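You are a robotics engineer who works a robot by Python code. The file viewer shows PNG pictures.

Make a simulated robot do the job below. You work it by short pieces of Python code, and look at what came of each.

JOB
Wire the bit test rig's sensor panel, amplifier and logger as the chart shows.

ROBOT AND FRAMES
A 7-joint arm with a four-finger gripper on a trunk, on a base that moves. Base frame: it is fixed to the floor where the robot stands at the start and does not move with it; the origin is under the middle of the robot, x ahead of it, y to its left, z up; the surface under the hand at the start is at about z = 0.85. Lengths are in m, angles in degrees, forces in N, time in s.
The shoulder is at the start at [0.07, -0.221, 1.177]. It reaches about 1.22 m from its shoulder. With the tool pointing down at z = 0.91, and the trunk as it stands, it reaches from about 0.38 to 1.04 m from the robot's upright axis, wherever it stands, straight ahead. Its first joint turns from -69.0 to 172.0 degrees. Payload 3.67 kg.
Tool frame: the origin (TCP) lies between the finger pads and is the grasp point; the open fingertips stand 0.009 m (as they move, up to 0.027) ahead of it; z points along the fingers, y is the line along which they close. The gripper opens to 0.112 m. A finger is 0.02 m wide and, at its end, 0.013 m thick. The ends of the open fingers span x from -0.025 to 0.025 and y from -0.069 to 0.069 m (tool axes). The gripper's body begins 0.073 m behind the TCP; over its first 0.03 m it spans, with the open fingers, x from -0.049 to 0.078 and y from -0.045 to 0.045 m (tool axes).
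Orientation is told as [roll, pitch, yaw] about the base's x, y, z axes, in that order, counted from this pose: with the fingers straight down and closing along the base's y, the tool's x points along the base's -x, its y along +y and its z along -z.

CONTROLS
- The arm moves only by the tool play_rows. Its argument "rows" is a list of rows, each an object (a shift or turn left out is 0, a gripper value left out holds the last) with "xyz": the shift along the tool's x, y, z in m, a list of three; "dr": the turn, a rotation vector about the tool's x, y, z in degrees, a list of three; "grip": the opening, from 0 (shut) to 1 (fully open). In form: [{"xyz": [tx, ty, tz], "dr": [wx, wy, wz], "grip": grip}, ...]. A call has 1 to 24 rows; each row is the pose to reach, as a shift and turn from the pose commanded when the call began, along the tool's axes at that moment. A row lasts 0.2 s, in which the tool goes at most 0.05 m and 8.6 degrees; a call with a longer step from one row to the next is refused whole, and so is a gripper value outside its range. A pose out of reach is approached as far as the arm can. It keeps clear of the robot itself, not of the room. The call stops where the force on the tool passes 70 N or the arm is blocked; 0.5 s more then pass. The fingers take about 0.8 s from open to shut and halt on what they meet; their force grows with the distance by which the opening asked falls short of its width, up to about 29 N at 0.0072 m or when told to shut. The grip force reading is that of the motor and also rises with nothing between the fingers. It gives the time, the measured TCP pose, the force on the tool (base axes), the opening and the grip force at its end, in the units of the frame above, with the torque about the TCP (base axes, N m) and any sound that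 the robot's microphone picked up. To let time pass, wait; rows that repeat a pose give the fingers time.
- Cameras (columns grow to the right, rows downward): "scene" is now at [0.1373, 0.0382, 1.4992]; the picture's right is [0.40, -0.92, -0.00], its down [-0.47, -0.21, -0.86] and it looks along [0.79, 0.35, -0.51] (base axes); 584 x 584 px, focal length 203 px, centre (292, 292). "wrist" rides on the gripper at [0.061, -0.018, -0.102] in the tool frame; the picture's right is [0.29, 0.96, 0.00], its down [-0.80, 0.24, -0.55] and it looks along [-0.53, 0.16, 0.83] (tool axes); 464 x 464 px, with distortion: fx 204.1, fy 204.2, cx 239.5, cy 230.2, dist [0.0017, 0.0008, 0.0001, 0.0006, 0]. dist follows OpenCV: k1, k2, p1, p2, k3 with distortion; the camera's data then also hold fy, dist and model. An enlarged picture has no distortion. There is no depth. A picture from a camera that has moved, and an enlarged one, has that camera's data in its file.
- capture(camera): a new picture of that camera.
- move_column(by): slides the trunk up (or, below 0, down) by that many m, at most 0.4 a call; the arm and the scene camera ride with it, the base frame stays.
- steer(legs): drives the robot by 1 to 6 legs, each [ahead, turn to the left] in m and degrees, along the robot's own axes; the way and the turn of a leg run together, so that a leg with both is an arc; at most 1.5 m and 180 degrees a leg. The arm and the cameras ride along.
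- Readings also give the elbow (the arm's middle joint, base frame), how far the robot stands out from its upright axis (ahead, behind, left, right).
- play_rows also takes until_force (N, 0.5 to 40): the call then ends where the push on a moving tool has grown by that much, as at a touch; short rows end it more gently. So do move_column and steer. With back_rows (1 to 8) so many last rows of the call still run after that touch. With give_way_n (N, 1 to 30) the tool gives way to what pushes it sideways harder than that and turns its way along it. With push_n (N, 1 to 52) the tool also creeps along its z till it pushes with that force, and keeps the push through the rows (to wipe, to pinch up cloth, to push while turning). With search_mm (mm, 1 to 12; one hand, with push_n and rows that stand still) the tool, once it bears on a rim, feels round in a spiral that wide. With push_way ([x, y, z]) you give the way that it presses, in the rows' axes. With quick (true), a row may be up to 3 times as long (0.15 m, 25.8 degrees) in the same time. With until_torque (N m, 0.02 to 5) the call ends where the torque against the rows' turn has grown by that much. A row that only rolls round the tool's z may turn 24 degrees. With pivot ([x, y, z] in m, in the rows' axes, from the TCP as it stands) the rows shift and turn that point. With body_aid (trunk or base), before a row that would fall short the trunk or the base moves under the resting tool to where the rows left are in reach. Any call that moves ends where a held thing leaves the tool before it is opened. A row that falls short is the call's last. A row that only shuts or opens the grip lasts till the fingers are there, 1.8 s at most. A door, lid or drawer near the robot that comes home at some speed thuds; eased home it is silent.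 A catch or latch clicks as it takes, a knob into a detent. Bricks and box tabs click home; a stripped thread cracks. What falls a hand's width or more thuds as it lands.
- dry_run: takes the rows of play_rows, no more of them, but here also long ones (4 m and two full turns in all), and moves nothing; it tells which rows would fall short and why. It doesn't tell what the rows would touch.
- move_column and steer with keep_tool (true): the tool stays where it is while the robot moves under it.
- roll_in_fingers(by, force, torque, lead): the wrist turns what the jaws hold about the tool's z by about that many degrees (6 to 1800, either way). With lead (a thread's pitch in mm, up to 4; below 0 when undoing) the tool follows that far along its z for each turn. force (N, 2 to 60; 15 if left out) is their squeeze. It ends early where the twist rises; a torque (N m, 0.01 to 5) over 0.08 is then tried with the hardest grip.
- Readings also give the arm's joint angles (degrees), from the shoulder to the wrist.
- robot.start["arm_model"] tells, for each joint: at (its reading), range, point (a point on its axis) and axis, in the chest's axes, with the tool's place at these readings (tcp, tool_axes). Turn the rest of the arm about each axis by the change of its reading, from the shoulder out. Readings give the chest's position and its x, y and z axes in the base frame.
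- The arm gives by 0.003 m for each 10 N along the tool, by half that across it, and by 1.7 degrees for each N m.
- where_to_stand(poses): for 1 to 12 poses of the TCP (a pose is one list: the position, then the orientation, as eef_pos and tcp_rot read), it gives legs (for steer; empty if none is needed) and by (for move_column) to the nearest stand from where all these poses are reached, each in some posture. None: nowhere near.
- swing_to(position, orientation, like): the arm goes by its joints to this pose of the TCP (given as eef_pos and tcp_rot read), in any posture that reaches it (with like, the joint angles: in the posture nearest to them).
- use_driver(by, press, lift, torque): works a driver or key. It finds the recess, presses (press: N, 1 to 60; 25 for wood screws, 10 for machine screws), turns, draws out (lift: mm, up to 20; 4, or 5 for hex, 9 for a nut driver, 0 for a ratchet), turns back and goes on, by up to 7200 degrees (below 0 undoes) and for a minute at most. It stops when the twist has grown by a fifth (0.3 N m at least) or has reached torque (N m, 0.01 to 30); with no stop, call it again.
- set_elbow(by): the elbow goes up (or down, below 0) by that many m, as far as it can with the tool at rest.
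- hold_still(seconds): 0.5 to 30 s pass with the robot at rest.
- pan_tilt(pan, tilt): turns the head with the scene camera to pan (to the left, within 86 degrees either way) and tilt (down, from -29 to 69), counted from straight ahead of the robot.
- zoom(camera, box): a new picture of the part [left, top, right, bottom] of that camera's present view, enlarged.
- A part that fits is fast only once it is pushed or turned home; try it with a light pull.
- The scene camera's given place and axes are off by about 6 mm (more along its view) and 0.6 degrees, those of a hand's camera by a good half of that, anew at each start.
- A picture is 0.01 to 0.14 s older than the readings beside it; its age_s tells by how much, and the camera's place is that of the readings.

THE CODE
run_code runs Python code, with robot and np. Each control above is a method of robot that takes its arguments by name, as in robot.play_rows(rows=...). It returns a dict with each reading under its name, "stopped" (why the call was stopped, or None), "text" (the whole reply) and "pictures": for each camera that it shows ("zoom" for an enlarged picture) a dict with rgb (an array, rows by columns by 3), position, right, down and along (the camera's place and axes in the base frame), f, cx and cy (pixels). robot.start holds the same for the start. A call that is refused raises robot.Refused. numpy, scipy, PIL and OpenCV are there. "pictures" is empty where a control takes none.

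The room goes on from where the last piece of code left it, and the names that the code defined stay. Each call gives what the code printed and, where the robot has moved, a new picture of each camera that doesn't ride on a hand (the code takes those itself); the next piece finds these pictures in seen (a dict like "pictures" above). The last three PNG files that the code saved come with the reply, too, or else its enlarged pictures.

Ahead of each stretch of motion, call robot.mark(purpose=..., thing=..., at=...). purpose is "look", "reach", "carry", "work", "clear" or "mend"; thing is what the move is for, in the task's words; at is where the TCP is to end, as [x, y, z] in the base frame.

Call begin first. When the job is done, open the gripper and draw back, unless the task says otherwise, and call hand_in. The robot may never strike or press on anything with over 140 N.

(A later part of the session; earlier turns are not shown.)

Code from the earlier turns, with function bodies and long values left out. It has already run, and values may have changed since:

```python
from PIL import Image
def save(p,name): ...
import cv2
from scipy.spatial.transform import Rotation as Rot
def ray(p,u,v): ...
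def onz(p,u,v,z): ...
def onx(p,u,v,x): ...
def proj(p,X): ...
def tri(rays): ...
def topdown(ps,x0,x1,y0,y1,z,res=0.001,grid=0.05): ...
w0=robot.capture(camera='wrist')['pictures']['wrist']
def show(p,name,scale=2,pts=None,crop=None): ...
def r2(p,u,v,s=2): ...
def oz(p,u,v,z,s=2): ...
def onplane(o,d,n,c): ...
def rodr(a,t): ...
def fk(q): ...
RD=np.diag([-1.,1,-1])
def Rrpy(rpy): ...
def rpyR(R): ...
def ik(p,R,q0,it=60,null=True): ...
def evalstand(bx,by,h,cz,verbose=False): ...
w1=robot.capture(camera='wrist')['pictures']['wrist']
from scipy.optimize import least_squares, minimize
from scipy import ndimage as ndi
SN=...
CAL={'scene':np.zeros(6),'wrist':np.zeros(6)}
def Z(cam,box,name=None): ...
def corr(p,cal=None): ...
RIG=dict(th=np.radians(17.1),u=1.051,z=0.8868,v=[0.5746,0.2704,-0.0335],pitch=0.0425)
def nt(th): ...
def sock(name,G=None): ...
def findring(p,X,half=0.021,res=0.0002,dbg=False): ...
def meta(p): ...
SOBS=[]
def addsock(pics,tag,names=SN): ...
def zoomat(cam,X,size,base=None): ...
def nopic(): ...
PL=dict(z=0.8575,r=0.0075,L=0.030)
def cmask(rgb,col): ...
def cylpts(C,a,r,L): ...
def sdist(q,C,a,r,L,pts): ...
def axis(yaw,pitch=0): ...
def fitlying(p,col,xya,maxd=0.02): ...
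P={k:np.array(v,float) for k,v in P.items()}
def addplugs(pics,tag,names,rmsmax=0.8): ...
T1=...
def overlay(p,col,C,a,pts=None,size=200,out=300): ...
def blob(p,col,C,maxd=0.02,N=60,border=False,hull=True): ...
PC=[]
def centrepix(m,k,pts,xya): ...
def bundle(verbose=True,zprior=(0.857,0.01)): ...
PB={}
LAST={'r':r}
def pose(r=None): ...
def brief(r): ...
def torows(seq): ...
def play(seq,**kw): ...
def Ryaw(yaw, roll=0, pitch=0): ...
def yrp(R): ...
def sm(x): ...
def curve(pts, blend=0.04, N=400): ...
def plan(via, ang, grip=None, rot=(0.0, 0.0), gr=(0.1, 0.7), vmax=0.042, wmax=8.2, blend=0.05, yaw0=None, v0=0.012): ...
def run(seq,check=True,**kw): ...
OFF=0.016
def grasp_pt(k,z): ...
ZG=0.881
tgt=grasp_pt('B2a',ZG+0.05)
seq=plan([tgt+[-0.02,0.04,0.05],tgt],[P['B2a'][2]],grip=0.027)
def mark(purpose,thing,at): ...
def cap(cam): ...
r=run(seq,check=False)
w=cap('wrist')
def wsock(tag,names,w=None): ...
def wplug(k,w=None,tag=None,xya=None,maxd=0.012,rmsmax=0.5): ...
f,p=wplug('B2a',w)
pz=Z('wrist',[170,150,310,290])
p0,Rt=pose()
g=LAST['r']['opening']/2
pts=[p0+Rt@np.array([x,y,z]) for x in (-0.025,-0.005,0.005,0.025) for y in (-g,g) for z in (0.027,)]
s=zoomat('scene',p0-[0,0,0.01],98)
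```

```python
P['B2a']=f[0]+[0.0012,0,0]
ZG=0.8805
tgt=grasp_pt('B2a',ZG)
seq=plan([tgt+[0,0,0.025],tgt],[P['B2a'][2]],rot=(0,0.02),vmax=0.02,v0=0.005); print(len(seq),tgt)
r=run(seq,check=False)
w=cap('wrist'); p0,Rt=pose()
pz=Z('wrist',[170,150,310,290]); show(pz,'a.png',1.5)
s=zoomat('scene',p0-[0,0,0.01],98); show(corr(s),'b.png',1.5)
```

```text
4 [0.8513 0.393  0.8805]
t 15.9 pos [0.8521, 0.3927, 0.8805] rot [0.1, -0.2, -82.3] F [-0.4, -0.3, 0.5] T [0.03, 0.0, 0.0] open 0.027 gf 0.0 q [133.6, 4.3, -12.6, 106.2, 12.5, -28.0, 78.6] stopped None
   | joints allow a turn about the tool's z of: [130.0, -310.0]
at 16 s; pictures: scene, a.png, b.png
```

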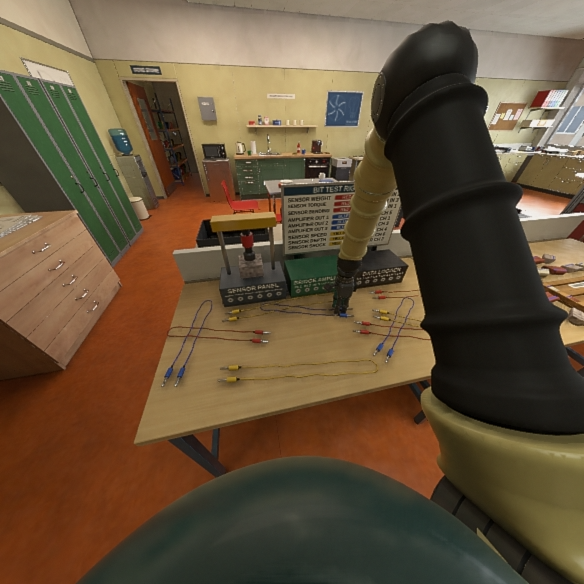

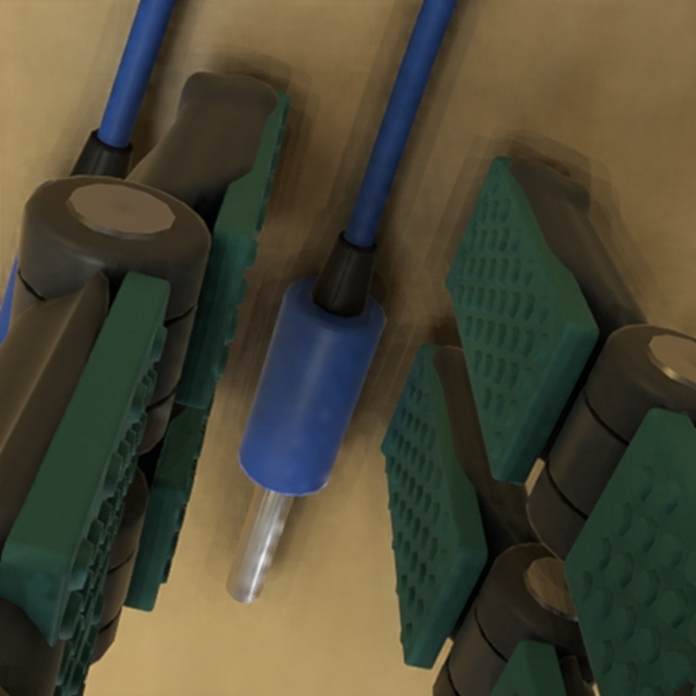

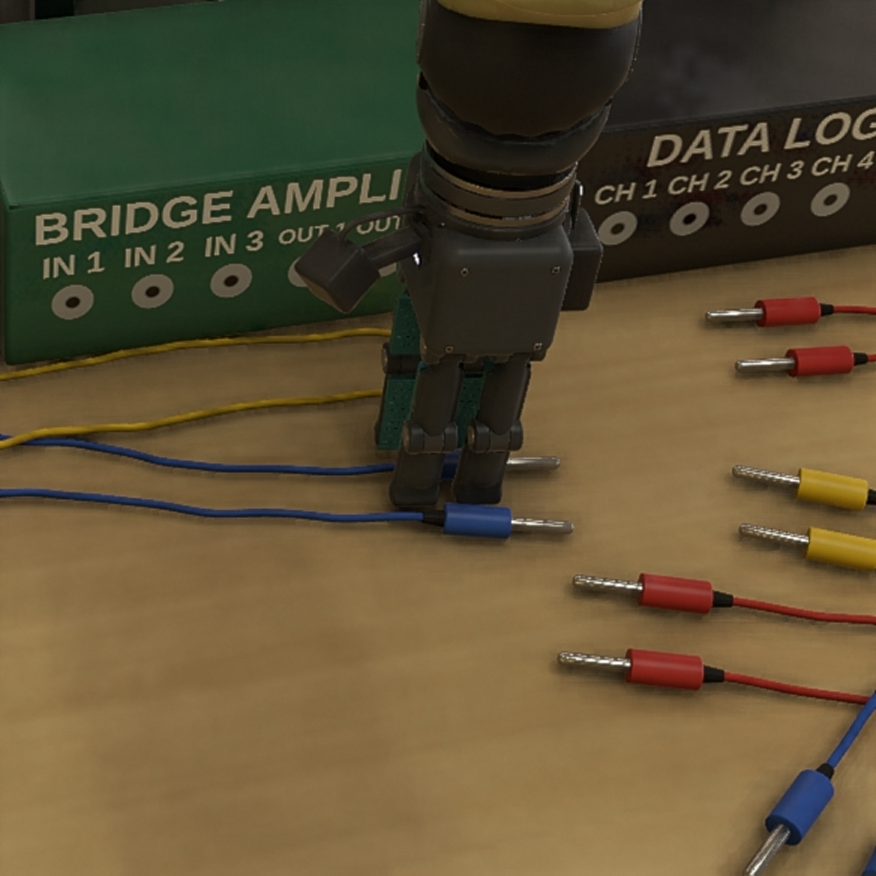

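```python
print(wsock('w3',['IN3','OUT1','OUT2','OUT3'],w))
for k in ('B2a','R2b'): f_,p=wplug(k,w,'w3')
bundle()
f,p=wplug('B2a',w)
C=np.r_[f[0][:2],PL['z']]; print('plug in tool',Rt.T@(C-p0))
# fingertip corners of the +y pads, picked in the hand picture (scale 1.5)
q=corr(pz); 
for (u,v),x in zip([(501,157),(446,284),(424,345),(382,450)],(0.025,0.005,-0.005,-0.025)):
    o,d=r2(q,u,v,1.5); o=Rt.T@(o-p0); d=Rt.T@d; print(x,o+d*(0.027-o[2])/d[2])
o,d=r2(q,289,95,1.5); o=Rt.T@(o-p0); d=Rt.T@d; print(o+d*(0.027-o[2])/d[2])
Image.fromarray(overlay(p,'B',C,axis(f[0][2]),f[2],out=600)).save('a.png')
```

```text
[('OUT2', np.float64(11.2), [0.6, -1.8, -1.7]), ('OUT3', np.float64(11.2), [0.7, -2.1, -1.7])]
B2a [  0.8521   0.3759 -82.4044] rms 0.72
R2b [ 0.7358  0.3055 87.0872] rms 0.55
rms sock 0.04 plug 0.29
scene [-3.9 -0.9  7.3] [-0.02 -0.51 -0.69] sd [0.8 2.3 1.7] [0.09 0.07 0.06]
wrist [ 1.4 -3.1 -1.2] [ 0.   -0.24  0.17] sd [0.7 1.5 2.1] [0.09 0.08 0.07]
th 18.08 u,z,v,pitch,plugz [ 1.049   0.8889  0.5637  0.2635 -0.0367  0.0421  0.858 ] sd [0.6 2.5 1.1 1.  1.1 0.  2.5]
B2a [  0.8521   0.3765 -82.6459] rms 0.67
plug in tool [-0.0159 -0.0022  0.0225]
0.025 [0.0251 0.013  0.027 ]
0.005 [0.0054 0.0124 0.027 ]
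-0.005 [-0.005   0.0126  0.027 ]
-0.025 [-0.025   0.0126  0.027 ]
[ 0.025  -0.0158  0.027 ]
at 16 s; pictures: a.png
```

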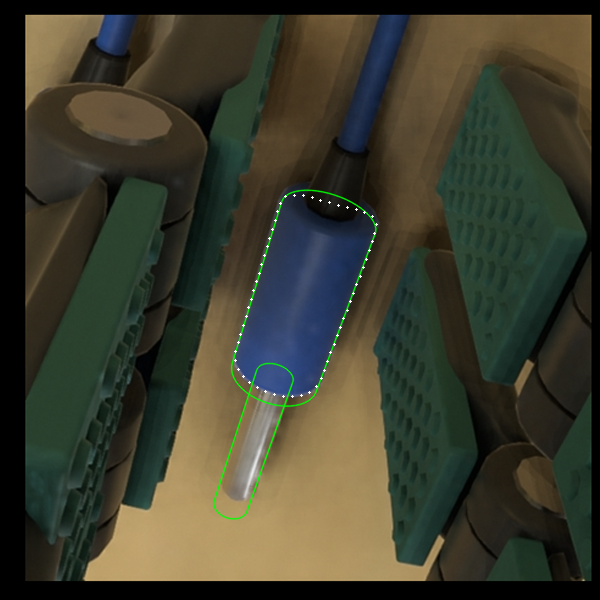

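```python
FOBS=[]
for (u,v),X in zip([(501,157),(446,284),(424,345),(382,450),(289,95)],[(0.025,0.0142),(0.005,0.0142),(-0.005,0.0142),(-0.025,0.0142),(0.025,-0.0142)]):
    FOBS.append((np.array([((u+.5)/1.5-pz['cx'])/pz['f'],((v+.5)/1.5-pz['cy'])/pz['f']]),np.array([X[0],X[1],0.027])))
Rg=np.stack([w['right'],w['down'],w['along']],1); print(Rt.T@(np.array(w['position'])-p0)); print(Rt.T@Rg)
MOUNTS=[(Rt.T@(np.array(w['position'])-p0),Rt.T@Rg)]
mark('reach','blue lead, first plug',p0)
r=robot.play_rows(rows=[{'grip':0.0}]); LAST['r']=r; brief(r)
w=cap('wrist'); p0,Rt=pose(); Rg=np.stack([w['right'],w['down'],w['along']],1); print(Rt.T@(np.array(w['position'])-p0)); print(Rt.T@Rg)
pz=Z('wrist',[180,170,300,290]); show(pz,'a.png',1.5)
```

```text
[ 0.0614 -0.0203 -0.1023]
[[ 0.2891 -0.7964 -0.5311]
 [ 0.9573  0.2407  0.1604]
 [ 0.0001 -0.5548  0.832 ]]
t 16.8 pos [0.8518, 0.3922, 0.8812] rot [0.1, -0.2, -82.3] F [-0.1, -0.9, -0.1] T [0.0, -0.01, 0.01] open 0.0143 gf 29.0 q [133.7, 4.2, -12.6, 106.3, 12.5, -28.0, 78.6] stopped None
   | mean force: [0.14, -0.05, 0.07]
   | joints allow a turn about the tool's z of: [130.0, -310.0]
[ 0.0623 -0.0204 -0.1021]
[[ 0.2891 -0.7965 -0.5311]
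 [ 0.9574  0.2407  0.1603]
 [ 0.0002 -0.5547  0.832 ]]
at 17 s; pictures: scene, a.png
```

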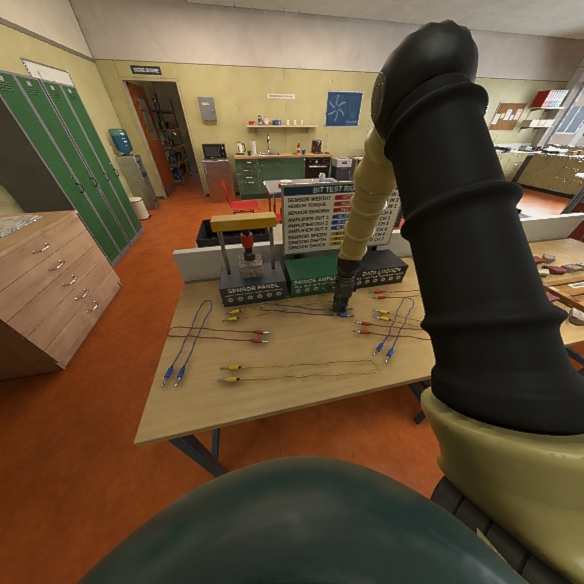

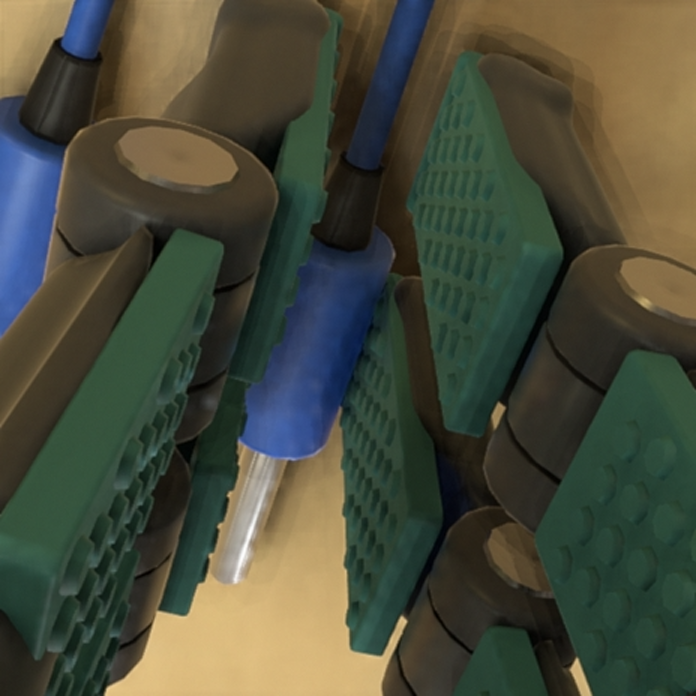

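```python
WBOX=[180,180,300,300]
ref=Z('wrist',WBOX)
HELD=dict(x=-0.016,z=0.0225); TIP=0.0445
def ins_pt(name,gap,held=None):
    h=held or HELD; n_,t_=nt(RIG['th'])
    return sock(name)-n_*(gap+TIP-h['x'])+[0,0,h['z']]
YAW=np.degrees(RIG['th'])
tgt=ins_pt('OUT2',0.015); p0,Rt=pose()
mark('carry','blue lead to AMPLIFIER OUT 2',ins_pt('OUT2',-0.029))
seq=plan([p0+[0,0,0.036],tgt],[YAW],rot=(0.018,0.002),blend=0.02); print(len(seq),tgt)
r=run(seq,check=False)
w=cap('wrist'); show(w,'a.png',1.6); p0,Rt=pose()
pz=Z('wrist',WBOX); Image.fromarray(np.hstack([ref['rgb'],pz['rgb']])).save('b.png')
s=zoomat('scene',sock('OUT2'),98); show(s,'c.png',1.5)
```

```text
14 [0.8959 0.3927 0.9114]
t 20.1 pos [0.8952, 0.392, 0.9108] rot [0.1, -0.1, 18.2] F [0.3, -0.2, 0.1] T [0.01, -0.01, 0.04] open 0.0148 gf 29.1 q [135.3, 22.3, 2.7, 100.0, -29.6, -37.5, 10.9] stopped None
   | joints allow a turn about the tool's z of: [230.0, -210.0]
at 20 s; pictures: scene, a.png, b.png, c.png
```

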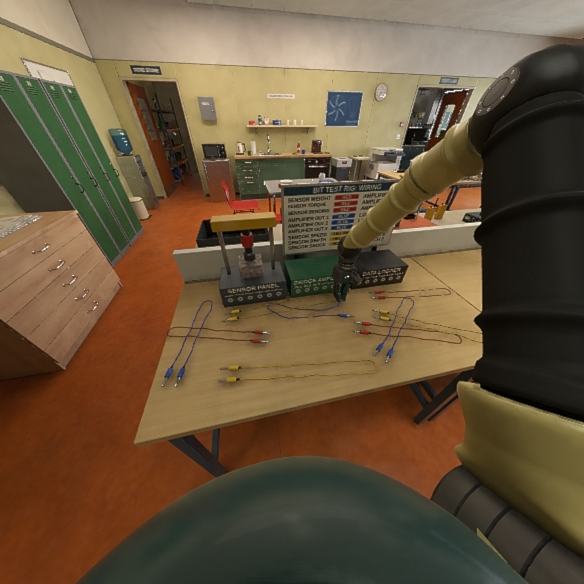

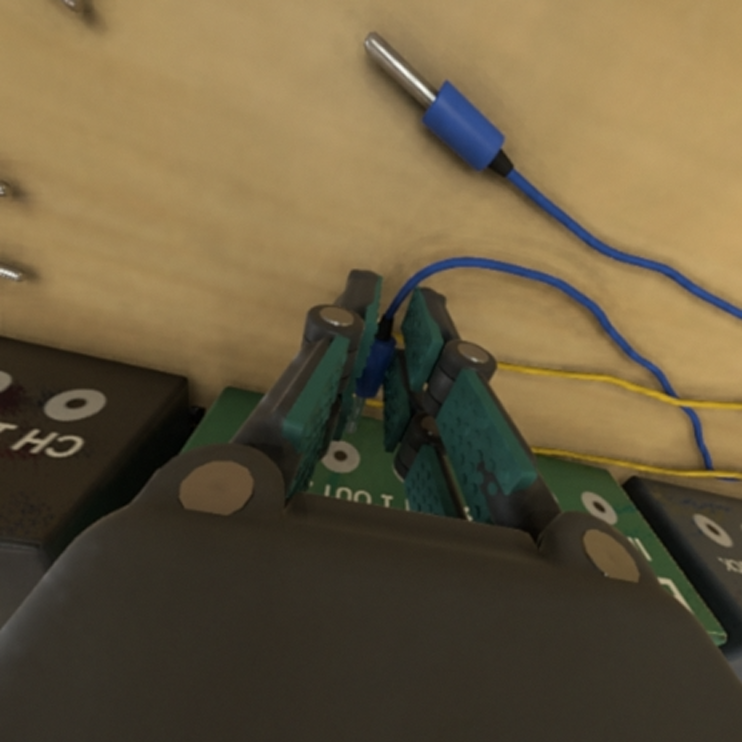

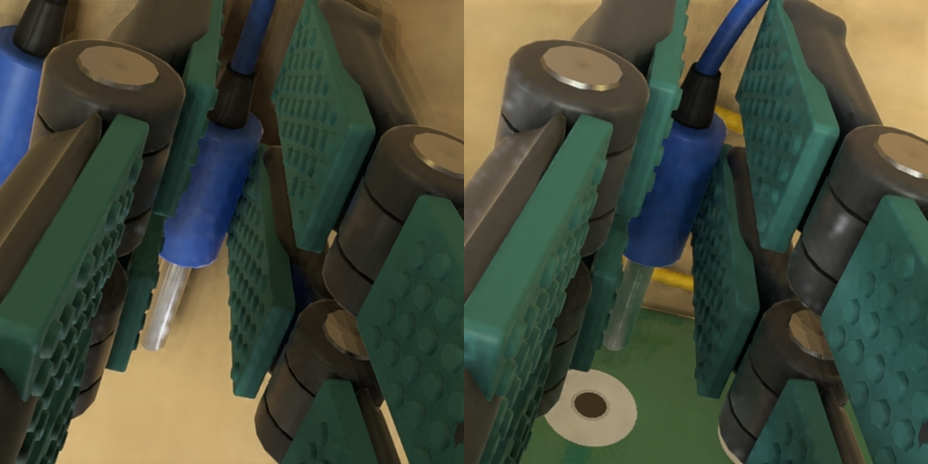

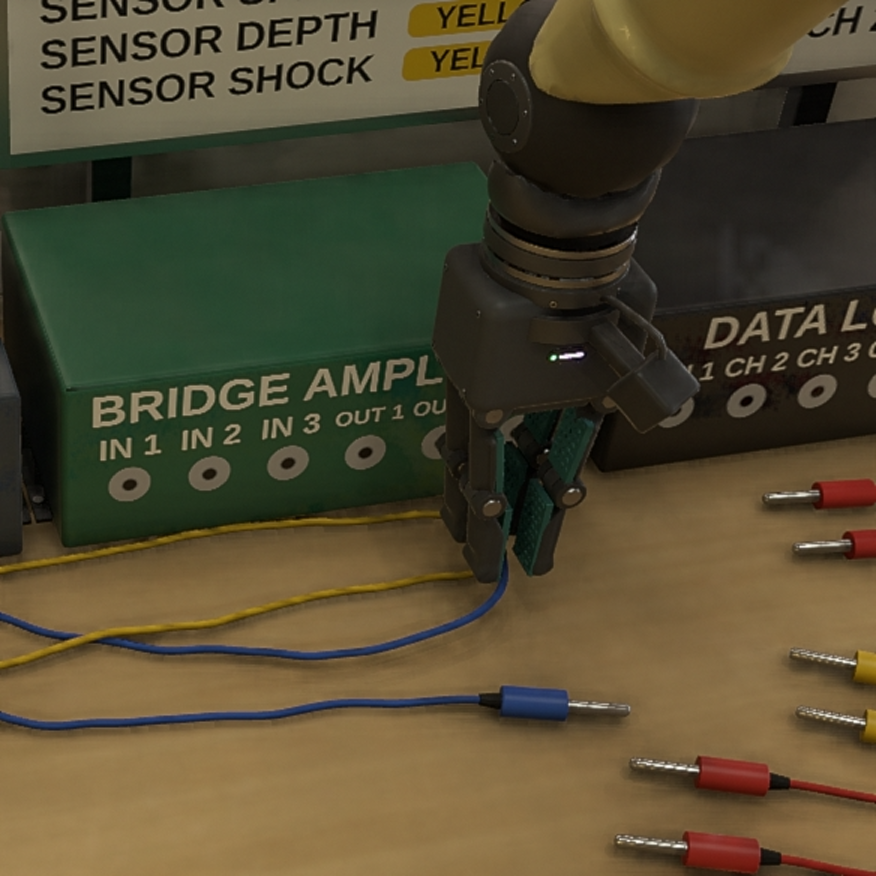

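```python
def mount_of(w,r=None):
    p0,Rt=pose(r); Rg=np.stack([w['right'],w['down'],w['along']],1); return Rt.T@(np.array(w['position'])-p0),Rt.T@Rg
MOUNTS+=[mount_of(w),mount_of(w0,robot.start)]
print([m[0] for m in MOUNTS])
MN=np.array([0.0612,-0.0182,-0.1021])
U,_,Vt=np.linalg.svd(sum(m[1] for m in MOUNTS)); RMN=U@Vt
TAGD={}
def settag(tag,m): TAGD[tag]=0.5*RMN.T@(MN-m[0])
settag('w0',MOUNTS[2]); settag('w3',MOUNTS[0]); settag('w4',MOUNTS[1])
settag('w1',mount_of(w1,dict(eef_pos=[0.5831,0.8225,1.1508],tcp_rot=[-0.1,0,19.2])))
settag('w2',mount_of([o[1] for o in SOBS if o[0]=='w2'][0],dict(eef_pos=[0.8464,0.3909,0.9285],tcp_rot=[0.1,0.3,-82.9])))
print(TAGD)
def findhole(p,X,half=0.016,res=0.0001):
    q=corr(p); n_,t_=nt(RIG['th']); s=np.arange(-half,half,res); Gd=X[None,None]-t_*s[None,:,None]-np.array([0,0,1])*s[:,None,None]
    uv=proj(q,Gd).astype(np.float32); im=cv2.remap(p['rgb'],uv[...,0],uv[...,1],cv2.INTER_LINEAR); g=cv2.GaussianBlur(im.min(2).astype(np.float32),(0,0),1.5)
    lo,hi=np.percentile(g,4),np.percentile(g,90)
    if hi-lo<25: return None
    m=g>(lo+hi)/2+5; holes=ndi.binary_fill_holes(m)&~m; lab,N=ndi.label(holes)
    for k in range(1,N+1):
        ii,jj=np.nonzero(lab==k); r_=np.sqrt(len(ii)/np.pi)*res
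        if 0.0028<r_<0.0052:
            ev=np.linalg.eigvalsh(np.cov(ii,jj))
            if np.sqrt(ev[0]/ev[1])>0.85:
                Y=X-t_*(jj.mean()*res-half)-np.array([0,0,1])*(ii.mean()*res-half); return proj(q,Y),r_,Y
def wsock(tag,names=SN,w=None,store=True):
    w=w or cap('wrist'); out=[]; obs=[]
    for nme in names:
        X=sock(nme); q=corr(w); zc=(X-q['position'])@q['along']
        if zc<0.03 or np.linalg.norm(X-q['position'])>0.42: continue
        c=proj(q,X)
        if not(10<c[0]<454 and 10<c[1]<335+0.3*max(0,abs(c[0]-230)-100)+15): continue
        p=zoomat('wrist',X,max(78,0.05*204/zc),w); f=findring(p,X); kind='ring'
        if f is None or np.linalg.norm(f[2]-X)>0.008: f=findhole(p,X); kind='hole'
        if f is None or np.linalg.norm(f[2]-X)>0.008: continue
        obs.append((tag,meta(p),nme,f[0])); n_,t_=nt(RIG['th']); out.append('%s %s r%.1f dv%.1f dz%.1f'%(nme,kind,f[1]*1000,(f[2]-X)@t_*1000,(f[2]-X)[2]*1000))
    if store: SOBS.extend(obs)
    print(' | '.join(out)); return obs
NUIS={}
def bundle(verbose=True,zprior=(0.857,0.01)):
    tags=sorted({o[0] for o in SOBS+PC}); ks=sorted({o[2] for o in PC})
    mu=np.array([np.r_[TAGD.get(tg_,np.zeros(3)),0,0,0] for tg_ in tags])
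    x0=np.r_[CAL['scene'],CAL['wrist'],RIG['th'],RIG['u'],RIG['z'],RIG['v'],RIG['pitch'],PL['z'],np.concatenate([PB.get(k,P.get(k[:3]))[:2] for k in ks]),np.concatenate([NUIS.get(tg_,mu[j]) for j,tg_ in enumerate(tags)])]
    o1=20+2*len(ks); pre=[]
    for kind,L_ in ((0,SOBS),(1,PC)):
        for tag,m,k,uv in L_:
            Rg=np.stack([m['right'],m['down'],m['along']],1); U,_,Vt=np.linalg.svd(Rg); Rg=U@Vt
            pre.append((kind,tags.index(tag),0 if m['cam']=='scene' else 1,SN.index(k) if kind==0 else ks.index(k),Rg,np.array(m['position']),np.array([(uv[0]-m['cx']+.5)/m['f'],(uv[1]-m['cy']+.5)/m.get('fy',m['f'])])))
    kind,ti,ci,ki=[np.array([o[j] for o in pre]) for j in range(4)]; Rg,pos,xy=[np.array([o[j] for o in pre]) for j in (4,5,6)]
    Fx=np.array([o[0] for o in FOBS]); FX=np.array([o[1] for o in FOBS])
    def res(x,raw=False):
        G=dict(th=x[12],u=x[13],z=x[14],v=x[15:18],pitch=x[18]); S=np.array([sock(s,G) for s in SN]); Pp=np.c_[x[20:o1].reshape(-1,2),np.full(len(ks),x[19])]
        X=np.where(kind[:,None]==0,S[np.minimum(ki,17)],Pp[np.minimum(ki,len(ks)-1)])
        c=x[:12].reshape(2,6)[ci]+x[o1:].reshape(-1,6)[ti]
        Xc=np.einsum('nji,nj->ni',Rg,X-pos)-c[:,:3]; Xc=Rot.from_rotvec(c[:,3:]).inv().apply(Xc)
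        e=(Xc[:,:2]-xy*Xc[:,2:])*1000
        Xf=Rot.from_rotvec(x[9:12]).inv().apply((FX-MN)@RMN-x[6:9]); ef=(Xf[:,:2]-Fx*Xf[:,2:])*1000
        if raw: return e,ef
        e=e/np.where(kind==0,0.15,0.5)[:,None]
        pr=np.r_[ef.ravel()/0.8,x[:3]/0.006,x[3:6]/np.radians(0.6),x[6:9]/0.0035,x[9:12]/np.radians(0.35),(x[19]-zprior[0])/zprior[1],((x[o1:].reshape(-1,6)-mu)/np.r_[[0.0007]*3,[np.radians(0.1)]*3]).ravel()]
        return np.r_[e.ravel(),pr]
    s=least_squares(res,x0,x_scale=0.001,loss='soft_l1',f_scale=2.0); x=s.x
    sd=np.sqrt(np.diag(np.linalg.inv(s.jac.T@s.jac)))
    CAL['scene']=x[:6].copy();CAL['wrist']=x[6:12].copy(); RIG.update(th=x[12],u=x[13],z=x[14],v=list(x[15:18]),pitch=x[18]); PL['z']=x[19]
    for j,k in enumerate(ks): PB[k]=x[20+2*j:22+2*j].copy()
    for j,tg_ in enumerate(tags): NUIS[tg_]=x[o1+6*j:o1+6*j+6].copy()
    if verbose:
        e,ef=res(x,True); print('rms sock',np.sqrt((e[kind==0]**2).mean()).round(2),'plug',np.sqrt((e[kind==1]**2).mean()).round(2),'finger',ef.mean(0).round(2))
        for nm,o in (('scene',0),('wrist',6)): print(nm,np.round(x[o:o+3]*1000,1),np.round(np.degrees(x[o+3:o+6]),2),'sd',np.round(sd[o:o+3]*1000,1),np.round(np.degrees(sd[o+3:o+6]),2))
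        print('th %.2f'%np.degrees(x[12]),'u,z,v,pitch,plugz',x[13:20],'sd',np.round(sd[13:20]*1000,1))
obs=wsock('w4',SN,w)
f_,p=wplug('B2b',w,'w4',rmsmax=0.7)
bundle()
for k,v in NUIS.items(): print(k,np.round(v[:3]*1000,1),np.round(np.degrees(v[3:]),2))
pt=Z('wrist',[180,230,258,308]); show(pt,'a.png',2)
```

```text
[array([ 0.0614, -0.0203, -0.1023]), array([ 0.0629, -0.0172, -0.1039]), array([ 0.0627, -0.0169, -0.1033])]
{'w0': array([-0.0008,  0.0001,  0.0008]), 'w3': array([0.001 , 0.0003, 0.0003]), 'w4': array([-0.0007,  0.    ,  0.0011]), 'w1': array([-0.001 ,  0.0012,  0.0007]), 'w2': array([0.0009, 0.0004, 0.0013])}
SHOCK ring r11.2 dv1.2 dz0.0 | IN1 ring r10.9 dv1.0 dz-0.2 | OUT2 hole r3.8 dv0.1 dz0.1 | CH1 ring r11.1 dv-0.9 dz0.6
B2b [  0.8141   0.3768 -89.6123] rms 0.3
rms sock 0.05 plug 0.31 finger [ 0.05 -0.07]
scene [-3.5 -0.9  8.5] [-0.02 -0.47 -0.65] sd [1.2 1.7 1.5] [0.11 0.1  0.09]
wrist [ 0.8 -2.9 -1. ] [ 0.08 -0.2   0.24] sd [0.4 0.5 1.1] [0.1  0.08 0.09]
th 18.02 u,z,v,pitch,plugz [ 1.0494  0.8884  0.5635  0.2634 -0.0367  0.042   0.8573] sd [0.6 1.2 1.7 1.5 1.5 0.1 1.2]
s0 [ 0.2 -0.2 -0.1] [ 0.   -0.04  0.01]
s1 [-0.3  0.2  0.2] [-0.    0.03 -0.02]
w0 [-0.7  0.1  0.6] [-0.02  0.03  0.03]
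w1 [-1.1  0.9  0.9] [-0.   -0.07  0.03]
w2 [0.4 0.8 1.5] [ 0.01 -0.05 -0.08]
w3 [ 1.2  0.3 -0.1] [-0.01  0.02 -0.  ]
w4 [-0.8  0.1  1.5] [0.01 0.04 0.05]
at 20 s; pictures: a.png
```

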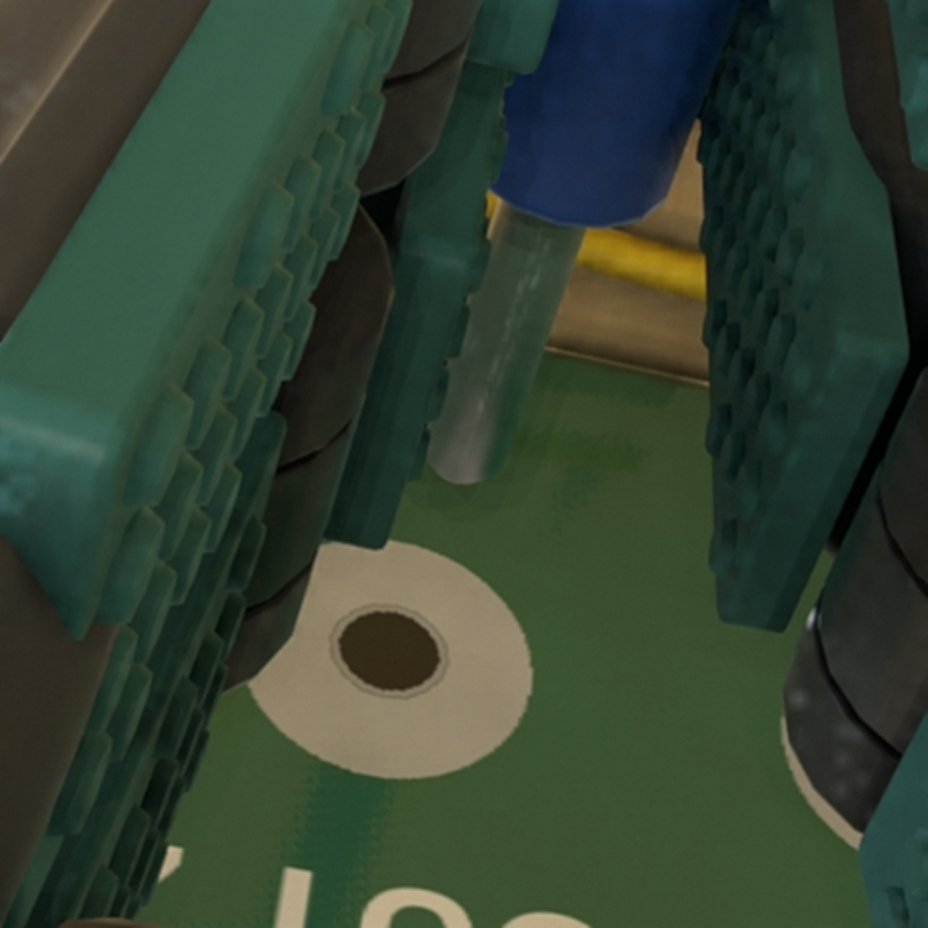

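```python
def mount():
    c=CAL['wrist']; return MN+RMN@c[:3],RMN@Rot.from_rotvec(c[3:]).as_matrix()
def toolcam(p):
    m,R=mount(); q=dict(p); q['position']=m; q['right'],q['down'],q['along']=R.T; q['cx']=p['cx']-0.5; q['cy']=p['cy']-0.5; return q
def truepose(w,obs,r=None):
    # TCP pose from the two readings and the sockets that the hand camera sees
    p0,Rt=pose(r); mm=mount_of(w,r); pm=p0+Rt@(mm[0]-MN)*0.4
    Rg=np.stack([w['right'],w['down'],w['along']],1); U,_,Vt=np.linalg.svd(Rg@RMN.T); Rm=U@Vt
    m,Rc=mount()
    def res(x):
        R=Rot.from_rotvec(x[3:]).as_matrix()@Rm; pp=pm+x[:3]; e=[]
        for tag,me,nme,uv in obs:
            Xc=Rc.T@(R.T@(sock(nme)-pp)-m); xy=np.array([(uv[0]-me['cx']+.5)/me['f'],(uv[1]-me['cy']+.5)/me['f']]); e+=list((Xc[:2]-xy*Xc[2])/0.00015)
        return np.r_[e,x[:3]/0.0007,x[3:]/np.radians(0.1)]
    s=least_squares(res,np.zeros(6),x_scale=0.001,loss='soft_l1',f_scale=2)
    return pm+s.x[:3],Rot.from_rotvec(s.x[3:]).as_matrix()@Rm
pT,RT=truepose(w,obs); print(pT,pose()[0],yrp(RT))
o,d=r2(toolcam(pt),468,445); tip=o+d*(0.0230-o[2])/d[2]; print('tip centre in tool',tip,'pin r',39/2/pt['f']*np.linalg.norm(tip-o))
n_,t_=nt(RIG['th']); e=sock('OUT2')-(pT+RT@tip); print('to hole u,v,z',e@n_,e@t_,e[2])
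print('grasp z: tcp true', 0.8808, 'plug z',PL['z'])
C=np.array([-0.016,0,0.023]); q=toolcam(pz); im=cv2.resize(pz['rgb'],None,fx=2,fy=2,interpolation=cv2.INTER_CUBIC)
for CC,r_,L_ in ((C,0.007,0.030),(C+[-0.028,0,0],0.003,0.026)):
    h=cv2.convexHull((((proj(q,cylpts(CC,np.array([-1.,0,0]),r_,L_))+.5)*2-.5)*16).astype(np.int32)); cv2.polylines(im,[h],True,(0,255,0),1,cv2.LINE_AA,4)
Image.fromarray(im).save('a.png')
```

```text
[0.8944 0.3924 0.9113] [0.8952 0.392  0.9108] [18.1817  0.2371 -0.0649]
tip centre in tool [-0.0552 -0.0006  0.023 ] pin r 0.0027825729704051717
to hole u,v,z 0.022219683864164855 -0.0008126301118279233 3.725610383487066e-05
grasp z: tcp true 0.8808 plug z 0.8572562045504077
at 20 s; pictures: a.png
```

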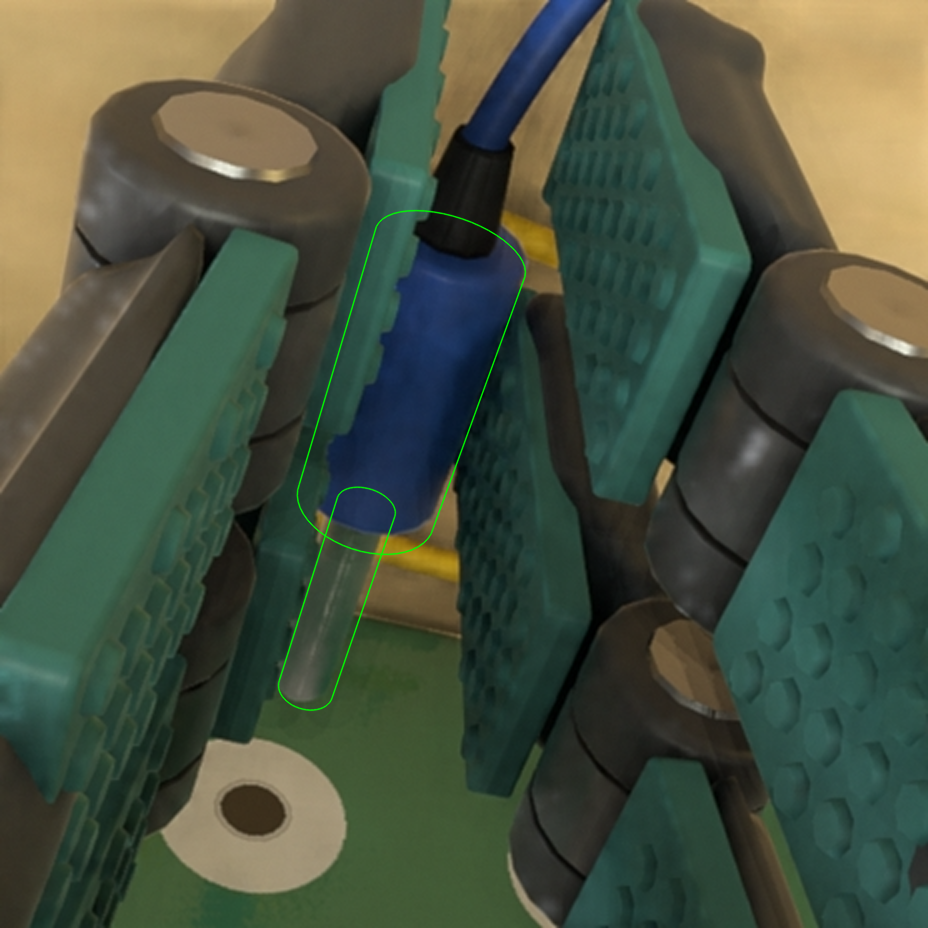

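```python
YAW=np.degrees(RIG['th'])
p0,Rt=pose()
mark('work','blue plug into AMPLIFIER OUT 2',p0+n_*0.049)
Rq=Ryaw(YAW)@RT.T@Rt   # so that the true hand stands square
tip=np.array([-0.0556,-0.0006,0.0234])
goal=sock('OUT2')-Ryaw(YAW)@tip      # TCP with the tip's centre in the face
base=p0+(goal-pT); print((base-p0)@n_,(base-p0)@t_,(base-p0)[2])
seq=[(base+n_*d,Rq,None) for d in (-0.017,-0.012,-0.007,-0.003,0.0,0.003,0.006,0.009,0.012)]
r=play(seq,until_force=8)
print('depth',(pose()[0]-base)@n_, 'F u,v,z',np.array(r['ft_force'])@n_,np.array(r['ft_force'])@t_,r['ft_force'][2])
pt2=Z('wrist',[180,200,280,300]); show(pt2,'a.png',1.5)
```

```text
0.02182618857091184 -0.000544404472942276 0.0004975902726639392
t 21.8 pos [0.9117, 0.3973, 0.911] rot [-0.3, 0.8, 18.2] F [-2.1, -1.6, 0.5] T [-0.02, 0.1, -0.06] open 0.0142 gf 29.0 q [133.7, 21.9, 3.5, 96.7, -28.7, -39.8, 10.2] stopped stopped in row 6: the force on the tool changed by as much as was asked; the commanded pose now lies on the row's line, as far along as the tool got
   | joints allow a turn about the tool's z of: [230.0, -210.0]
   | stopped in row 6: the force on the tool changed by as much as was asked; the commanded pose now lies on the row's line, as far along as the tool got
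depth -0.004495989041266853 F u,v,z -2.4919732937880457 -0.871819421122952 0.5
at 22 s; pictures: scene, a.png
```

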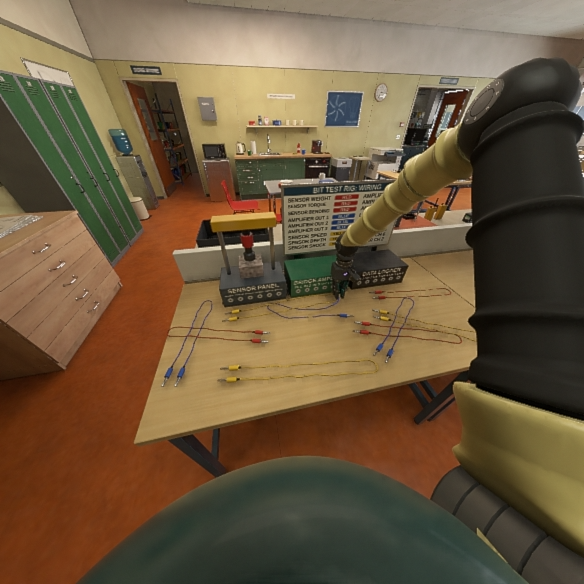

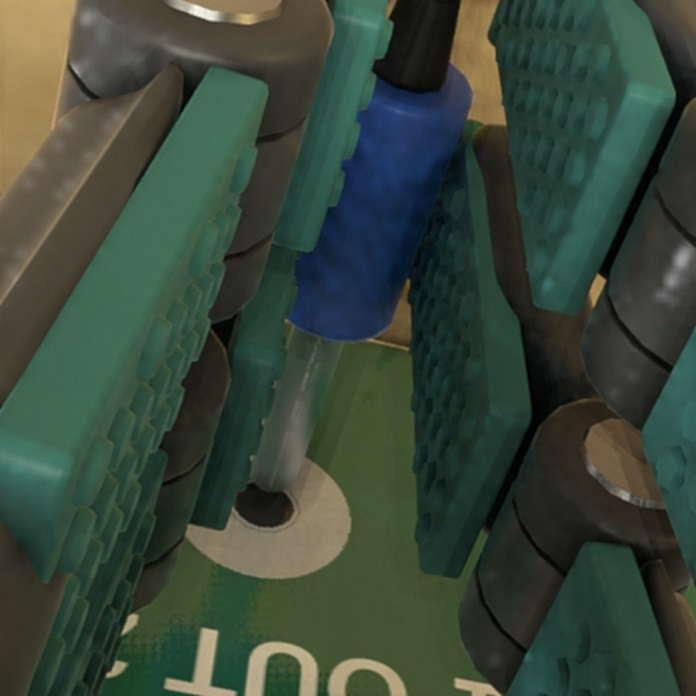

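```python
w=cap('wrist'); obs=wsock('w5',SN,w); settag('w5',mount_of(w))
pT,RT=truepose(w,obs); print(pT,pose()[0],yrp(RT))
pt3=Z('wrist',[180,230,258,308])
im=cv2.resize(pt3['rgb'][130:330,60:260],None,fx=4,fy=4,interpolation=cv2.INTER_CUBIC); im2=cv2.resize(pt['rgb'][130:330,130:330],None,fx=4,fy=4,interpolation=cv2.INTER_CUBIC)
im=cv2.resize(pt3['rgb'][130:330,130:330],None,fx=4,fy=4,interpolation=cv2.INTER_CUBIC)
Image.fromarray(np.clip(np.hstack([im2,im])*1.6,0,255).astype(np.uint8)).save('a.png')
s=zoomat('scene',sock('OUT2'),98); Image.fromarray(cv2.resize(s['rgb'][200:420,200:420],None,fx=4,fy=4,interpolation=cv2.INTER_CUBIC)).save('b.png')
```

```text
IN1 ring r11.1 dv1.0 dz1.2 | IN2 ring r11.1 dv0.8 dz1.1 | CH1 ring r11.1 dv0.0 dz0.9
[0.9109 0.3971 0.9114] [0.9117 0.3973 0.911 ] [18.1786 -0.1611  0.8424]
at 22 s; pictures: a.png, b.png
```

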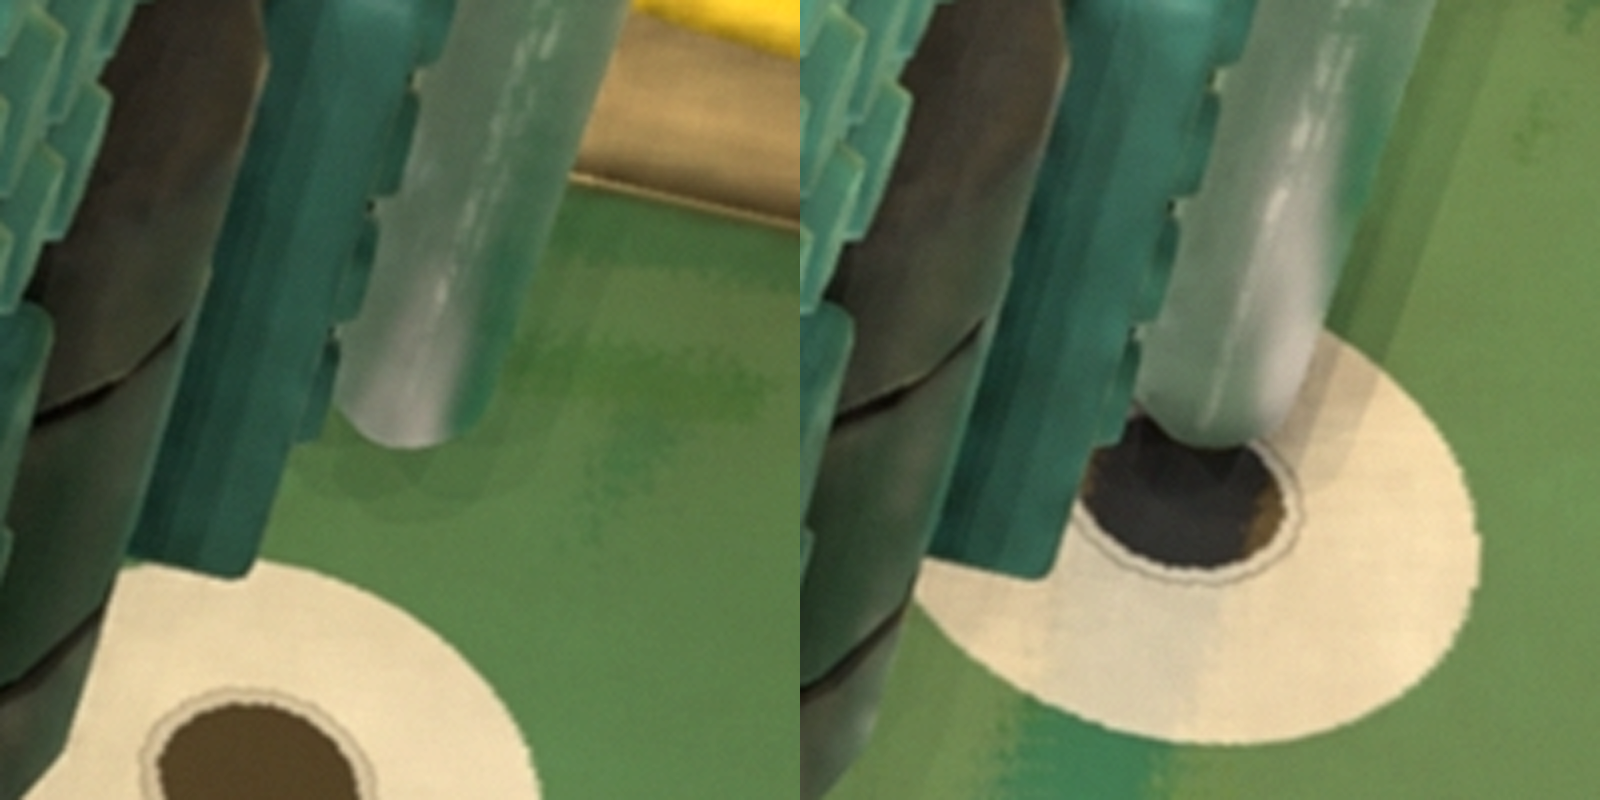

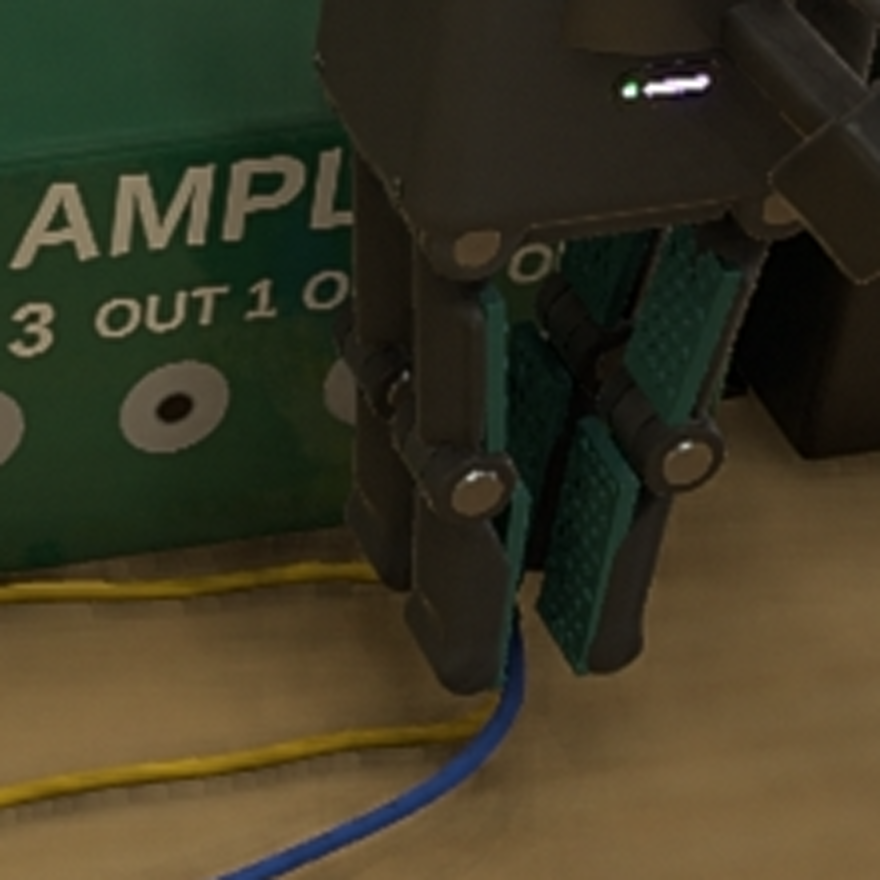

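```python
def worldcam(p,pT,RT):
    q=toolcam(p); q['position']=pT+RT@q['position']
    for k in ('right','down','along'): q[k]=RT@q[k]
    return q
def uvz(X): 
    n_,t_=nt(RIG['th']); X=np.asarray(X); return np.array([X@n_,X@t_,X[2]])
q=worldcam(pt3,pT,RT)
H=onplane(*ray(q,225.0,254.0),n_,RIG['u']); print('hole',uvz(H-sock('OUT2'))*1000)
for gap in (0.001,0.002,0.003,0.004,0.005):
    X=onplane(*ray(q,235.0,221.5),n_,RIG['u']-gap); print(gap,uvz(X-H)*1000,'in tool',RT.T@(X-pT))
# plug's size from a side-on view of a lying plug
p=zoomat('wrist',np.r_[PB['B2b'],PL['z']],130,w); f=fitlying(p,'B',np.r_[PB['B2b'],-90]); print(f[0],f[1])
im=overlay(p,'B',np.r_[f[0][:2],PL['z']]+0*axis(f[0][2]),axis(f[0][2]),f[2],out=900); Image.fromarray(im).save('a.png')
```

```text
hole [ 0.      0.1284 -0.0033]
0.001 [-1.      0.7248 -5.8257] in tool [-0.0597  0.0003  0.0279]
0.002 [-2.      0.5727 -4.7517] in tool [-0.0587  0.0001  0.0269]
0.003 [-3.      0.4206 -3.6777] in tool [-0.0577 -0.      0.0258]
0.004 [-4.      0.2686 -2.6037] in tool [-0.0567 -0.0002  0.0247]
0.005 [-5.      0.1165 -1.5297] in tool [-0.0556 -0.0003  0.0237]
[  0.8147   0.3767 -89.6854] 0.3530012295978979
at 22 s; pictures: a.png
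```

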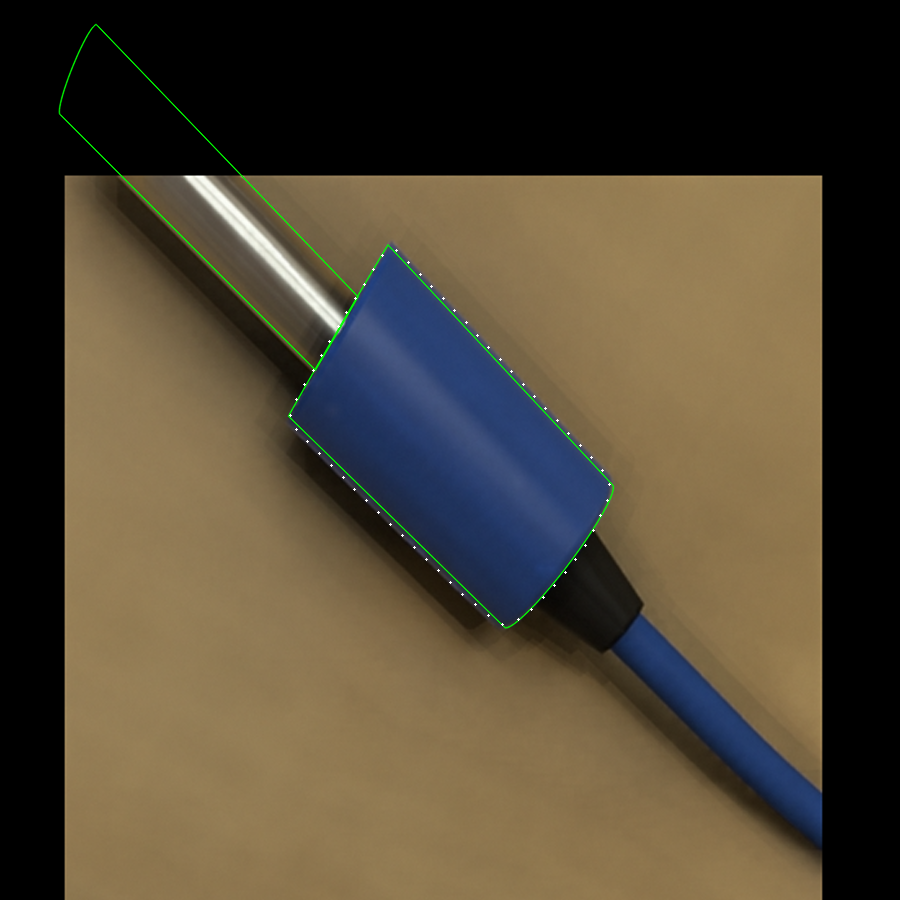

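```python
print(uvz(onplane(*ray(q,(1376)/4+130-200,0),n_,RIG['u'])) if False else '')
# foot of the amplifier's face in the earlier picture
p4=np.array([0.8944,0.3924,0.9113]); R4=Ryaw(18.1817,0.2371,-0.0649); q4=worldcam(pt,p4,R4)
for uv in [(550,348),(708,383)]: print('foot',uvz(onplane(*r2(q4,*uv),n_,RIG['u'])))
# table texture between two hand pictures and the scene: the lying blue plug's cable joint
wf=cap('wrist'); pB=zoomat('wrist',np.r_[PB['B2b'],PL['z']],130,wf); sB=zoomat('scene',np.r_[PB['B2b'],PL['z']],98)
qa=worldcam(pB,pT,RT); b=blob(pB,'B',np.r_[PB['B2b'],PL['z']],N=120)
for r_ in (0.007,0.0075):
    s=least_squares(lambda x: sdist(qa,x[:3]/1000,axis(x[3],x[4]),r_,0.030,b[0]),[814,377,857,-90,0],loss='soft_l1',f_scale=0.3); print(r_,s.x,np.sqrt(np.mean(s.fun**2)))
pe=zoomat('wrist',sock('CH1')+t_*0.02-[0,0,0.02],110,wf); show(pe,'a.png',2)
```

```text
foot [1.0494 0.1059 0.8513]
foot [1.0494 0.1204 0.8513]
0.007 [816.0631 376.0706 858.8889 -89.6827  -0.3395] 0.2663292649303782
0.0075 [814.3228 376.8201 852.1082 -88.1852   5.3142] 0.08870928642071446
at 22 s; pictures: a.png
```

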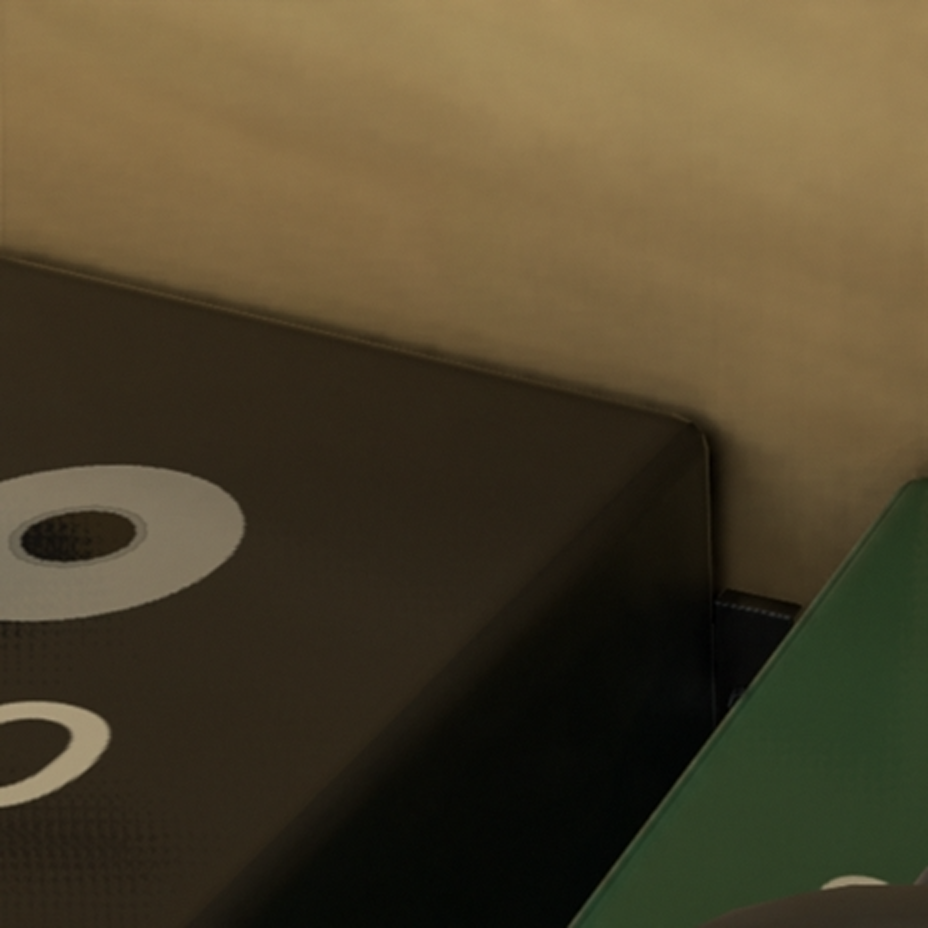

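```python
p0,Rt=pose()
tip=np.array([-0.0574,-0.0001,0.0254])
Rq=Ryaw(YAW)@RT.T@Rt
goal=sock('OUT2')-Ryaw(YAW)@tip
base=p0+(goal-pT); print(uvz(base-p0))
mark('mend','blue plug into AMPLIFIER OUT 2',base+n_*0.027)
seq=[((p0+base-n_*0.0045)/2-n_*0.001,Rq,None)]+[(base+n_*d,Rq,None) for d in (-0.0045,-0.002,0.001,0.004,0.007,0.010,0.013)]
r=play(seq,until_force=8)
print('depth',uvz(pose()[0]-base), 'F u,v,z',uvz(r['ft_force']))
pt2=Z('wrist',[180,200,280,300]); show(pt2,'a.png',1.5)
```

```text
[ 0.0029 -0.0004  0.0024]
t 23.8 pos [0.9264, 0.4016, 0.9144] rot [0.2, -0.3, 17.7] F [-3.1, 0.3, 0.5] T [0.01, 0.04, 0.05] open 0.0142 gf 28.8 q [133.0, 22.0, 4.1, 94.9, -28.2, -40.0, 10.0] stopped None
   | joints allow a turn about the tool's z of: [220.0, -210.0]
depth [ 0.0124 -0.      0.001 ] F u,v,z [-2.8551  1.2443  0.5   ]
at 24 s; pictures: scene, a.png
```

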